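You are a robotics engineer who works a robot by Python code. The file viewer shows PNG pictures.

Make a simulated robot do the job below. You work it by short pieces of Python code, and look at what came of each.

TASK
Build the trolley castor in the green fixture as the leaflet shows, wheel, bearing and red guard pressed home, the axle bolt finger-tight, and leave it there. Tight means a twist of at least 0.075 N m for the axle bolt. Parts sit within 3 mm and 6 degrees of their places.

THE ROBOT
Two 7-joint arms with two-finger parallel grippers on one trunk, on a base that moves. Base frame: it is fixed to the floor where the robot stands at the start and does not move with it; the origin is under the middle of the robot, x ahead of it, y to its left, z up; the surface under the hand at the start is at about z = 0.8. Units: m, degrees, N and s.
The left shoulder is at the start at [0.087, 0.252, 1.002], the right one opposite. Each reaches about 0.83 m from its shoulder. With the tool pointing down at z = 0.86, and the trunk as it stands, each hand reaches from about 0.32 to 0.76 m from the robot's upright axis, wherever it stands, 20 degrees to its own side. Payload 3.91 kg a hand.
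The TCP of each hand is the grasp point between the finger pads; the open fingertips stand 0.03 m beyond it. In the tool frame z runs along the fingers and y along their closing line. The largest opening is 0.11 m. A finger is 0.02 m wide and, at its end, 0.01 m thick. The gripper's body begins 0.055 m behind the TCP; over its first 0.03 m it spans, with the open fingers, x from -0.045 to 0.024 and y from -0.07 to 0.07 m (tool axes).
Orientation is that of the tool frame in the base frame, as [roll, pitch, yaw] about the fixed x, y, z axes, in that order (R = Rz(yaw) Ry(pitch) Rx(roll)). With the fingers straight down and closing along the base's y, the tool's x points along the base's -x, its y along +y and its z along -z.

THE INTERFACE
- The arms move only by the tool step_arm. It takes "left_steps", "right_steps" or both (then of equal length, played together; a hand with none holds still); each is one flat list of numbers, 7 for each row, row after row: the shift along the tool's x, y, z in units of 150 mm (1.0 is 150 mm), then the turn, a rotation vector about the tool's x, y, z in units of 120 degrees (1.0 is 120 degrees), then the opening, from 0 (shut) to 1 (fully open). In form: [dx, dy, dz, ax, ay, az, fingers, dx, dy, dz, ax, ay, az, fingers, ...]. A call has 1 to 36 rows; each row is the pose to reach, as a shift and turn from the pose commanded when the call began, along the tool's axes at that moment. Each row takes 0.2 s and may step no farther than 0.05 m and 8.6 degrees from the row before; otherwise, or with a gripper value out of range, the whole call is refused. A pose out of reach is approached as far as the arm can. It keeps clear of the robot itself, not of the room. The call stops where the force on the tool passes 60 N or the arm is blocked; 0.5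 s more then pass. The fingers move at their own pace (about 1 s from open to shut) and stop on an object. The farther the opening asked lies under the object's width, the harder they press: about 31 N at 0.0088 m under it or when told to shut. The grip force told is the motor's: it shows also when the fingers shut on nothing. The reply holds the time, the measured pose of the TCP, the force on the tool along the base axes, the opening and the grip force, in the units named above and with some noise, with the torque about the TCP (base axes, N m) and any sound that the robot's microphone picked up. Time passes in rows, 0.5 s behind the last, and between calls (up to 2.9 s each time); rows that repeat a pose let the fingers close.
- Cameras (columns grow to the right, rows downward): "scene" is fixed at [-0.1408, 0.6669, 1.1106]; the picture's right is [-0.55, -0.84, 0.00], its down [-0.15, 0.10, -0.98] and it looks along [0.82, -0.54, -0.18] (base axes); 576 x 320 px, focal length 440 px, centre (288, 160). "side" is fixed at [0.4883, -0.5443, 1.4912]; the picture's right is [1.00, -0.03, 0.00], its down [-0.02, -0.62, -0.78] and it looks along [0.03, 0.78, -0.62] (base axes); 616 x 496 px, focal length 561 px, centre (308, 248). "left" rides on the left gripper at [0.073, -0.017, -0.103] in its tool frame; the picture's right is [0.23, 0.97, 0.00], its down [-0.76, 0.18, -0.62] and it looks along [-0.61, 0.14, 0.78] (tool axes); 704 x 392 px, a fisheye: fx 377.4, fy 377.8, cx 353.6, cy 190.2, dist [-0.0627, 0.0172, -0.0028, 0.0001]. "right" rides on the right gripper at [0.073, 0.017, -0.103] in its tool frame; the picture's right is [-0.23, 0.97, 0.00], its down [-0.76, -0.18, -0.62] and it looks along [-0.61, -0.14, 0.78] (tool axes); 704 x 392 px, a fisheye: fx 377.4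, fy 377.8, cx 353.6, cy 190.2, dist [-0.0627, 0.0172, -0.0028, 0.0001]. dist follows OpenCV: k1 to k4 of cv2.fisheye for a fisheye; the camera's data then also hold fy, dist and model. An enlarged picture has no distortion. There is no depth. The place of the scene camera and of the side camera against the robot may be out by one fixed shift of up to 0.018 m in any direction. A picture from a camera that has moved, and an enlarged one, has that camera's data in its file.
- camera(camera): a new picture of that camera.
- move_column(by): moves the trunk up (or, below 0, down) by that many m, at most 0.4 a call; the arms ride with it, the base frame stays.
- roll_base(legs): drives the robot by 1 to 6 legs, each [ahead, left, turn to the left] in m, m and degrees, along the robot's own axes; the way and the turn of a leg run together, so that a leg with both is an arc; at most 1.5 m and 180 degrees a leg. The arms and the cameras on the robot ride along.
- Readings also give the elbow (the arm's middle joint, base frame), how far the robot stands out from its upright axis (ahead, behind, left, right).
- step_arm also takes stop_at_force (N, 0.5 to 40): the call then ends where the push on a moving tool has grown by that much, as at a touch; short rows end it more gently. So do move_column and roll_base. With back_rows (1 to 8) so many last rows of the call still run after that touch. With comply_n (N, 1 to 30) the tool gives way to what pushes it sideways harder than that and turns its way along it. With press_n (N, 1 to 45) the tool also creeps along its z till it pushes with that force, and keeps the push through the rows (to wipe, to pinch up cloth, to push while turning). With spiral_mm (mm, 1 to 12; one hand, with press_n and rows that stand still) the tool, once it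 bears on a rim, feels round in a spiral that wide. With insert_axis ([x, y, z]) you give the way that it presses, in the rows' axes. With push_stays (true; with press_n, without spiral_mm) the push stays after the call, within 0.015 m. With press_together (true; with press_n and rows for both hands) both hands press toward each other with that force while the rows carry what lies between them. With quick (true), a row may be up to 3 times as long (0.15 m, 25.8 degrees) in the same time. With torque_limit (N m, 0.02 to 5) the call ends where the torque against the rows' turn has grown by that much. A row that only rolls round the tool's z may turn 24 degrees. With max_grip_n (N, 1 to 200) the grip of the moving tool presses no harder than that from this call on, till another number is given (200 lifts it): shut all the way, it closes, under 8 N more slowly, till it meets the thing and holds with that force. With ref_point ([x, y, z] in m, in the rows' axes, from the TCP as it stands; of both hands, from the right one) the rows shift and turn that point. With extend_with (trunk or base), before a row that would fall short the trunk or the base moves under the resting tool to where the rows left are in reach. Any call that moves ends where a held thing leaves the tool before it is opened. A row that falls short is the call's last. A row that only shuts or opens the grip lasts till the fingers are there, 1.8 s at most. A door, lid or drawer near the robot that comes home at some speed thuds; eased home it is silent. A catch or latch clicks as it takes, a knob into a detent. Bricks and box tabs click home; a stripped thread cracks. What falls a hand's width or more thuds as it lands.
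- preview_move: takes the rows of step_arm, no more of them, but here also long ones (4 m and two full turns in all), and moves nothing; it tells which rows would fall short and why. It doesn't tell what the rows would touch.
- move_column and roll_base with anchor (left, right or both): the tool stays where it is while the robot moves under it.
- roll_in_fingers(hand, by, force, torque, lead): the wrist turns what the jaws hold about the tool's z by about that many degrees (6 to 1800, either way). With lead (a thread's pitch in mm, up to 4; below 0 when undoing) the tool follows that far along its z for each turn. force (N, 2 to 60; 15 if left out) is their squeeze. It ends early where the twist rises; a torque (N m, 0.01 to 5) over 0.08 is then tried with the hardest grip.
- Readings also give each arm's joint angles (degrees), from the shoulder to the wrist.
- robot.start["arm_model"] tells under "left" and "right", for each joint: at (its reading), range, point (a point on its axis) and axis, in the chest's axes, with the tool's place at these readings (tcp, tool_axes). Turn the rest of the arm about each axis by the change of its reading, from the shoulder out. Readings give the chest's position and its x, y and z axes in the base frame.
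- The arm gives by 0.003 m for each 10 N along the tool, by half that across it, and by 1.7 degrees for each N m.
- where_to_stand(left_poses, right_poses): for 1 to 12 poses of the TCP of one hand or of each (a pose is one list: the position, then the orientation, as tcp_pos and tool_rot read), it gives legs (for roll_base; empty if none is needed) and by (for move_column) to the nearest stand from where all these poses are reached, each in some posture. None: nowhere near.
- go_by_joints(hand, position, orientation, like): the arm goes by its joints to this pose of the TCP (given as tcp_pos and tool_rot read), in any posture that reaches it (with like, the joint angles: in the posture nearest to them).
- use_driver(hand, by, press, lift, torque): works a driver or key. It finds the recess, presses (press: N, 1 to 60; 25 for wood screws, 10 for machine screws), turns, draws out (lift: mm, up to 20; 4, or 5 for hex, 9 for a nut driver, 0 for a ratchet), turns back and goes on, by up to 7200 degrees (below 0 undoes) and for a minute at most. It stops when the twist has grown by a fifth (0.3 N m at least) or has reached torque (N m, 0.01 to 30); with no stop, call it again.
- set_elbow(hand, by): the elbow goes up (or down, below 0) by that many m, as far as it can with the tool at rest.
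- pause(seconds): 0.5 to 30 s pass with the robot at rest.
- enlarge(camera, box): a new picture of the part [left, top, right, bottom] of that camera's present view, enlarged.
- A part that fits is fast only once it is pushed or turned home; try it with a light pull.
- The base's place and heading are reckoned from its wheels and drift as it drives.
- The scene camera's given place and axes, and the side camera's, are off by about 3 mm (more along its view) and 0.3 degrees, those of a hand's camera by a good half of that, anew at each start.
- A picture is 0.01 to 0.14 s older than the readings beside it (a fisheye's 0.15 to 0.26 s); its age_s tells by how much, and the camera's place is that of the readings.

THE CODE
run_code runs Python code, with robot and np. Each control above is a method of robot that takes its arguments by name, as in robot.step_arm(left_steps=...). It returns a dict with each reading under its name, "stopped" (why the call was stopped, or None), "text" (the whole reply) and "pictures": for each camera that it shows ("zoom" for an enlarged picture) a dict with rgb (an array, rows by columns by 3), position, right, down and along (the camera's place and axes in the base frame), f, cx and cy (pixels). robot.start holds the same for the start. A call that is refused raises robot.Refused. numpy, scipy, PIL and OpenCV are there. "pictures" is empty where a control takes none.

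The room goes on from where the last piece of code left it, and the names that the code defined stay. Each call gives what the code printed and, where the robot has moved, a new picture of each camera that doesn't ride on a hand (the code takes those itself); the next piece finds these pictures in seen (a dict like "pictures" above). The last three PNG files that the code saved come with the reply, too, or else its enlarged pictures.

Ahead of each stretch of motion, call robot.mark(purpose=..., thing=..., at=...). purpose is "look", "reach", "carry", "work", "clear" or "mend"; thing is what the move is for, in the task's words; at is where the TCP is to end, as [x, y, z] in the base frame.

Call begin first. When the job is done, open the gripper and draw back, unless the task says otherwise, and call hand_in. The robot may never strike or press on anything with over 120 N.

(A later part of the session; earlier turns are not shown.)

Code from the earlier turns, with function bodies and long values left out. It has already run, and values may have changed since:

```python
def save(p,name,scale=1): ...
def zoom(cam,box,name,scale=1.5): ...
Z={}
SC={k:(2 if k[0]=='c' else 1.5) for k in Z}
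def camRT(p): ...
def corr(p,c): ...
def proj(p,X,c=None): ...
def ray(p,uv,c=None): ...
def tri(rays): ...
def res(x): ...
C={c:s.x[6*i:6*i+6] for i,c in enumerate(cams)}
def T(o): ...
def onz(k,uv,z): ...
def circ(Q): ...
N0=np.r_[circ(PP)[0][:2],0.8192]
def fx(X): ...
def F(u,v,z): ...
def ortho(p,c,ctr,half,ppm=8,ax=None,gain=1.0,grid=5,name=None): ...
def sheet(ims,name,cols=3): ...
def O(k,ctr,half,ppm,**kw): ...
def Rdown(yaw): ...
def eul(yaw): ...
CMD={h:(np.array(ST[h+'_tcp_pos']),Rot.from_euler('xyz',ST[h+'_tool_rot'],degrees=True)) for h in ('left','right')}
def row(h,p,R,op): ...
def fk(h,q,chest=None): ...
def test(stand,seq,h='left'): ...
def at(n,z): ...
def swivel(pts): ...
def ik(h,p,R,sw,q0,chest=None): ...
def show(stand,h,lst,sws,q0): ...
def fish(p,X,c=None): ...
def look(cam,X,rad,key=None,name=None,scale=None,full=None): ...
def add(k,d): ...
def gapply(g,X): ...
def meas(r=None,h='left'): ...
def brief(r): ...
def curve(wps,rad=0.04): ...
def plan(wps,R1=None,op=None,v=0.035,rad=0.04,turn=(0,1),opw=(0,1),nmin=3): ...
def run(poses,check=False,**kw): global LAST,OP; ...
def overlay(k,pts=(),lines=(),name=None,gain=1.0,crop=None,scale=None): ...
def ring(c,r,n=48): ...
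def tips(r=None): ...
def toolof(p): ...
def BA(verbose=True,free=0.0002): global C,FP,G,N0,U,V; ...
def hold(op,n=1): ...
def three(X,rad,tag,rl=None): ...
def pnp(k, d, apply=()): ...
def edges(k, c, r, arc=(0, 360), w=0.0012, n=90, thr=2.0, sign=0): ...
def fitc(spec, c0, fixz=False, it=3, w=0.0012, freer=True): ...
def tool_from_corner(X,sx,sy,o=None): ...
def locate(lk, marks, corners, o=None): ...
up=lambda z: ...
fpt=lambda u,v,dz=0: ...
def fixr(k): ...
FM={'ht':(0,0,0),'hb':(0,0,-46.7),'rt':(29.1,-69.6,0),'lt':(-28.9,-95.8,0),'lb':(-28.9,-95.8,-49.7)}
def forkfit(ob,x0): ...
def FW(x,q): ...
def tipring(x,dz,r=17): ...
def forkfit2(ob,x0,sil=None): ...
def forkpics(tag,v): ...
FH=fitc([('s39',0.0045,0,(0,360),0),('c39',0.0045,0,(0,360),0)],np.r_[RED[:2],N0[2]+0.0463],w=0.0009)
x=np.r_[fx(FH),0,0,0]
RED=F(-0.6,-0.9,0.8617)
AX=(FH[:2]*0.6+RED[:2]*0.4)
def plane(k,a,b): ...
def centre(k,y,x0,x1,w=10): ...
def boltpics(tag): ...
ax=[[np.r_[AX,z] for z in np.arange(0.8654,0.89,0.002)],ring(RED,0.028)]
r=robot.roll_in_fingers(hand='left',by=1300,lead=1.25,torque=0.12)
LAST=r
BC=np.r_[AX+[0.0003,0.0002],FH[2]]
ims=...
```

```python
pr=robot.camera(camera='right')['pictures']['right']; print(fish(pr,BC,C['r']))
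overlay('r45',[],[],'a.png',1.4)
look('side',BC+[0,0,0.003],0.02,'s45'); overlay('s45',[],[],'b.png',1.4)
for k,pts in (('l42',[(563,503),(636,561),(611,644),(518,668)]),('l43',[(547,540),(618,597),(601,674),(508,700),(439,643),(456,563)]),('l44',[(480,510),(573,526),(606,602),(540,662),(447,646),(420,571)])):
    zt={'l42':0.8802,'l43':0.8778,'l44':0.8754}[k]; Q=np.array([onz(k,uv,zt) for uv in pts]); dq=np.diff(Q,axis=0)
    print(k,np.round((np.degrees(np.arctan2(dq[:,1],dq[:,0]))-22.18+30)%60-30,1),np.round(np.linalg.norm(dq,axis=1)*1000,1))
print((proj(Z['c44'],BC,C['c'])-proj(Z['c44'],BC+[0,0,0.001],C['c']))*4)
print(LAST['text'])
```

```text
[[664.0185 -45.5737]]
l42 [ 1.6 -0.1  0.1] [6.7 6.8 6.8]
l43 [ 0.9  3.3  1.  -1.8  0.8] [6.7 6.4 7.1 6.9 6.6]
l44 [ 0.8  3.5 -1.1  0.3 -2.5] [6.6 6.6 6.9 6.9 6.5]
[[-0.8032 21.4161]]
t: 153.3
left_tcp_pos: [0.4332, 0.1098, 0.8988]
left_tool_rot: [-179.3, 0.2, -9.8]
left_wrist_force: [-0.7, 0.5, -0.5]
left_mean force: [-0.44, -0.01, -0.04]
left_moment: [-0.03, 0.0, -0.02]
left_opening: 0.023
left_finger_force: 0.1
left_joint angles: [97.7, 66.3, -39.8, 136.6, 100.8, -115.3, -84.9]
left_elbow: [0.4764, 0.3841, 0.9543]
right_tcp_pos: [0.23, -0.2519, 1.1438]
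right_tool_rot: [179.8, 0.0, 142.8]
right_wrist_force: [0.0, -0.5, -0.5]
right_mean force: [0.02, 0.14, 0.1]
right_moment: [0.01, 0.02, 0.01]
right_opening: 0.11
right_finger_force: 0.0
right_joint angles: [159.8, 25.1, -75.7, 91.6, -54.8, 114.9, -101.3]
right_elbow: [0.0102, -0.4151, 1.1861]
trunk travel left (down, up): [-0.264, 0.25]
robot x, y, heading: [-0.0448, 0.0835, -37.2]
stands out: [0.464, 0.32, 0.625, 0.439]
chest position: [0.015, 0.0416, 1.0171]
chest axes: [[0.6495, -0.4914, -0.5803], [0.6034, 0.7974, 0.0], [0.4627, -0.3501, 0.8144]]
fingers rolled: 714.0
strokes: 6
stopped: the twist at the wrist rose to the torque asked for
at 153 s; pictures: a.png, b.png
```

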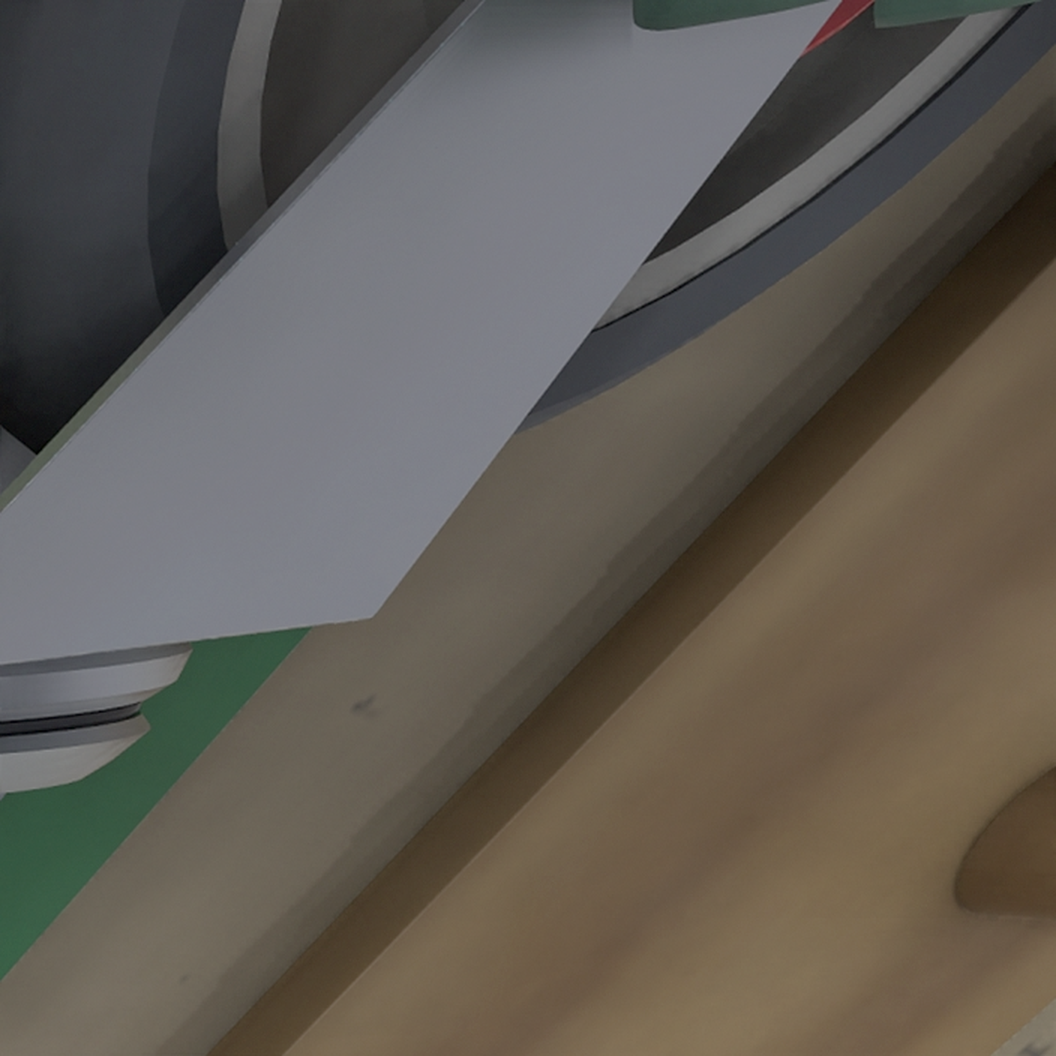

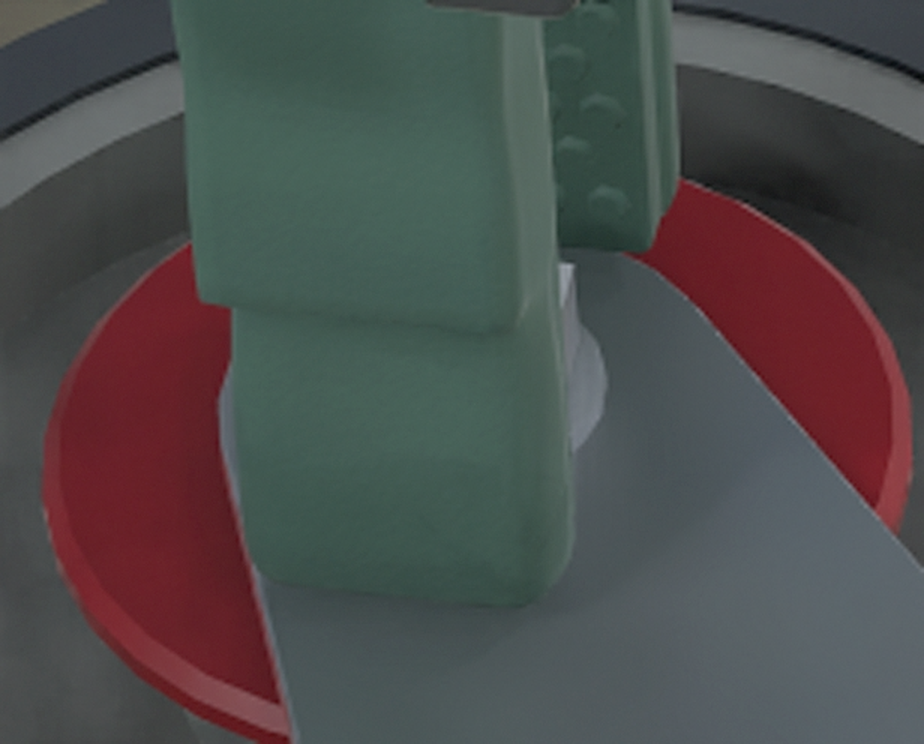

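```python
p0,R0=meas(); CMD['left']=(p0,R0); OP=0.023
end=np.array([0.47,0.27,1.02])
robot.mark(purpose='clear',thing='trolley castor',at=list(end))
r=run(plan([p0+[0,0,0.07],end],R0,0.11,rad=0.04,v=0.035,opw=(0.1,0.9)),check=True)
look('scene',F(0,-20,0.85),0.06,'c46'); look('side',F(0,-40,0.85),0.085,'s46'); look('scene',BC,0.025,'c47'); look('side',BC,0.04,'s47')
x0=np.array([0,0,46.2,0,0,0])
overlay('c46',[],[],'a.png',1.4); overlay('s46',[FW(x0,FM[n]) for n in ('rt','lt','lb','stem')],[ring(np.r_[N0[:2],0.8617],0.028)],'b.png',1.4); overlay('c47',[],[],'c.png',1.2)
wr=fitc([('s46',0.045,0,(20,230),1),('c46',0.045,0,(0,60),1),('c46',0.045,0,(200,250),1)],np.r_[N0[:2],0.8548],w=0.002)
```

```text
left hand would fall short: row 7, 8, 9, 10 (row 7: joint 1, 6 at its end (1 is at the shoulder); short by 0.03 m and 0.0 degrees; another posture of the arm reaches the last pose; with extend_with the robot looks for a place from which the rows are in reach)
Traceback (most recent call last):
  File "code65", line 5, in <module>
    r=run(plan([p0+[0,0,0.07],end],R0,0.11,rad=0.04,v=0.035,opw=(0.1,0.9)),check=True)
  File "code21", line 34, in run
    if 'every row' not in t: print(t); raise RuntimeError('preview')
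                                       ^^^^^^^^^^^^^^^^^^^^^^^^^^^^^
RuntimeError: preview
at 153 s; pictures: scene, side
```

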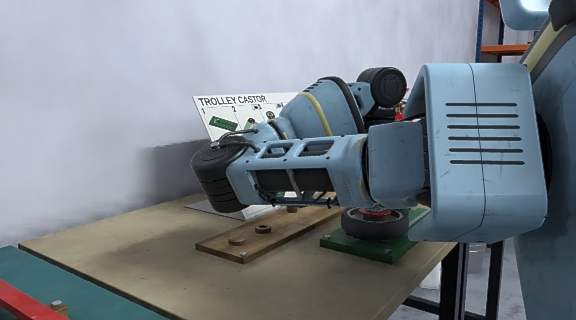

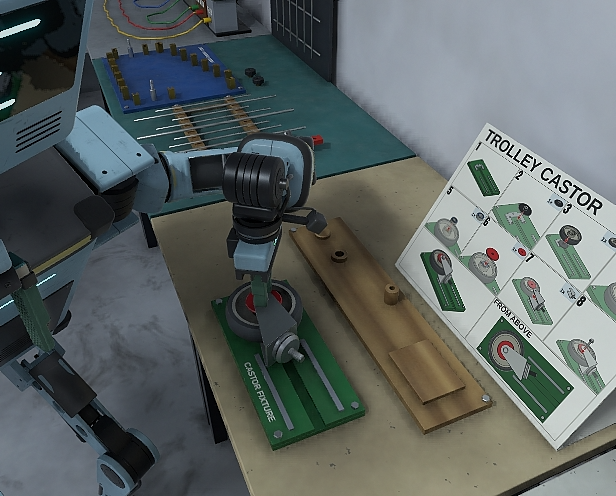

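```python
for end in ([0.53,0.10,1.02],[0.53,0.05,1.02],[0.50,0.02,1.02]):
    ps=plan([p0+[0,0,0.07],end],R0,0.11,rad=0.04,v=0.035,opw=(0.1,0.9))
    t=robot.preview_move(left_steps=sum([row('left',*p) for p in ps],[]))['text']; print(end,t)
    if 'every row' in t: break
robot.mark(purpose='clear',thing='trolley castor',at=list(end))
r=run(ps,check=True)
look('scene',F(0,-20,0.85),0.06,'c46'); look('side',F(0,-40,0.85),0.085,'s46'); look('scene',BC,0.025,'c47'); look('side',BC,0.04,'s47')
x0=np.array([0,0,46.2,0,0,0])
overlay('c46',[],[],'a.png',1.4); overlay('s46',[FW(x0,FM[n]) for n in ('rt','lt','lb','stem')],[ring(np.r_[N0[:2],0.8617],0.028)],'b.png',1.4); overlay('c47',[],[],'c.png',1.2)
wr=fitc([('s46',0.045,0,(20,230),1),('c46',0.045,0,(0,60),1),('c46',0.045,0,(200,250),1)],np.r_[N0[:2],0.8548],w=0.002)
```

```text
[0.53, 0.1, 1.02] every row is in reach
t 155.4 pos [0.5299, 0.1009, 1.0189] rot [-179.2, 0.3, -9.9] F [0.5, -0.2, -0.1] M [0.02, 0.04, -0.03] open 0.1098 grip 0.1 q [147.6, 64.8, -80.8, 107.8, 109.4, -115.2, -104.8] stopped None
  >> left joints allow a turn about the tool's z of: [60.0, -280.0]
  err mm [-0.1  0.9 -1.1] deg [ 0.12  0.08 -0.1 ]
circle [0.4339 0.1099 0.8546] fx [-0.3 -0.6 35.5] radii [np.float64(45.93)] n [90, 90, 89] mad mm 0.069
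at 155 s; pictures: scene, side, a.png, b.png, c.png
```

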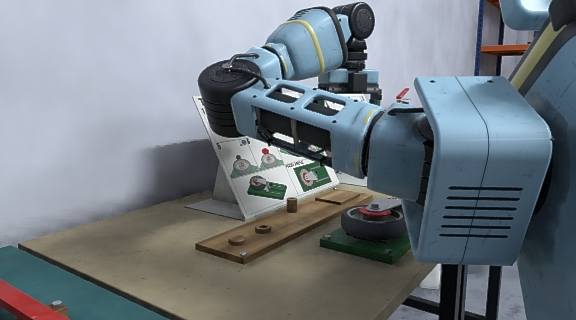

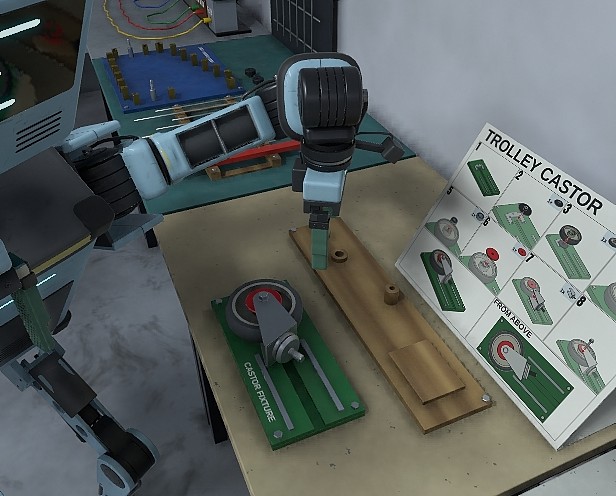

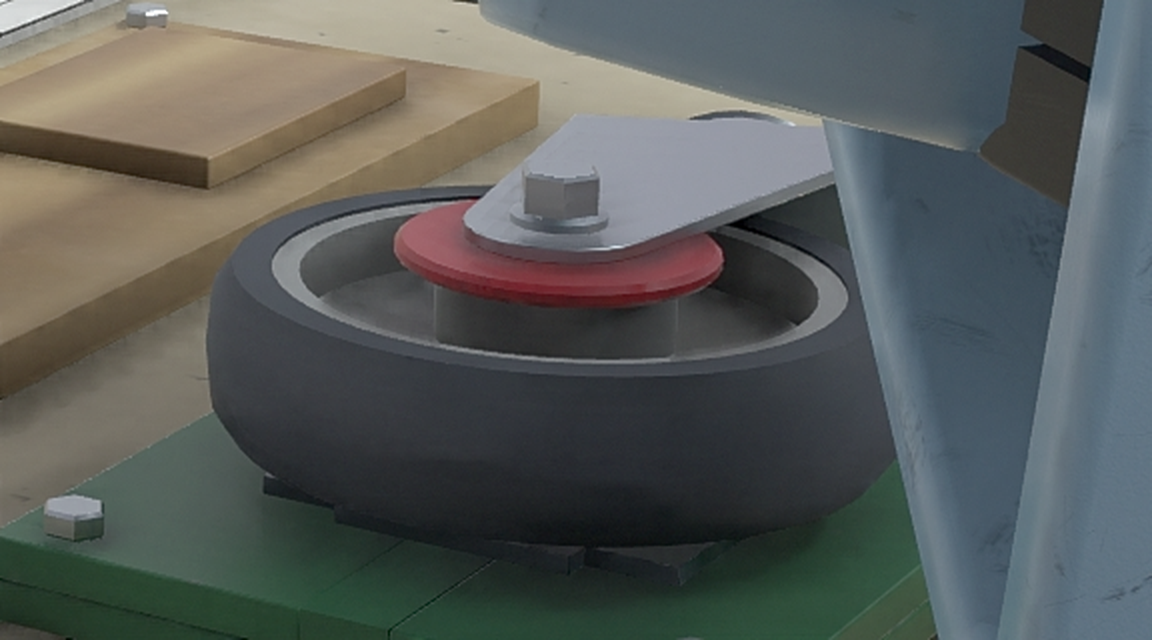

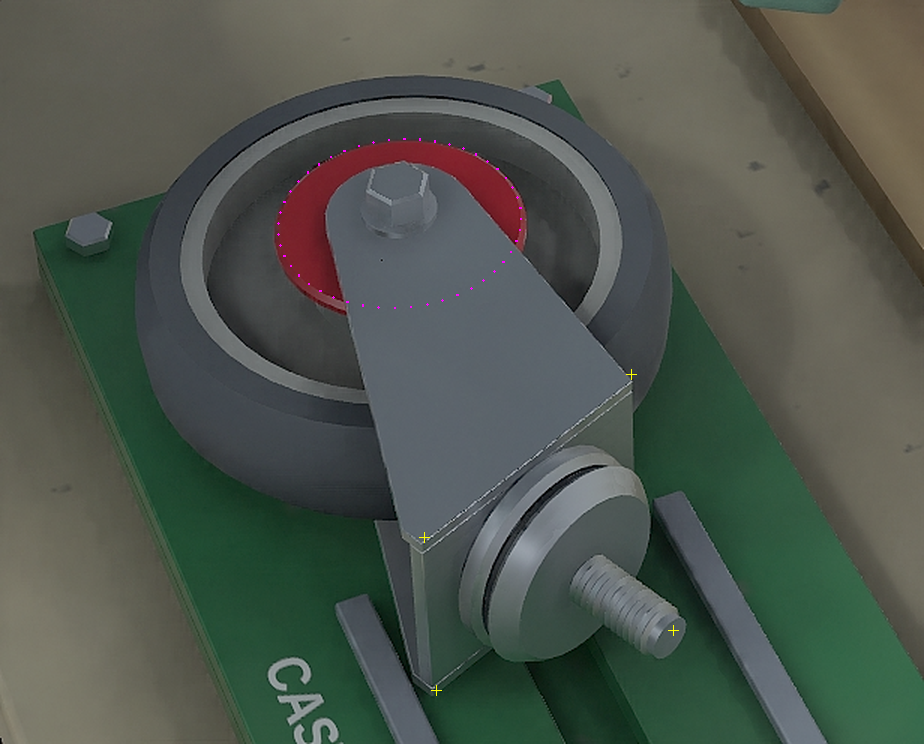

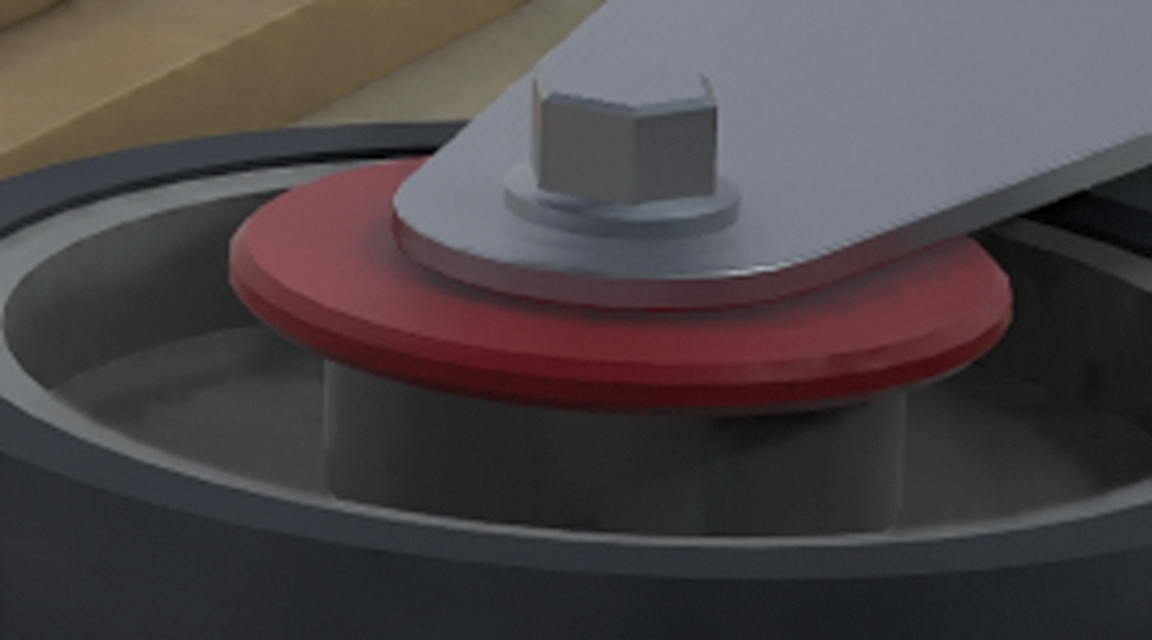

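Request:
hand_in()

```text
Handed in.
```

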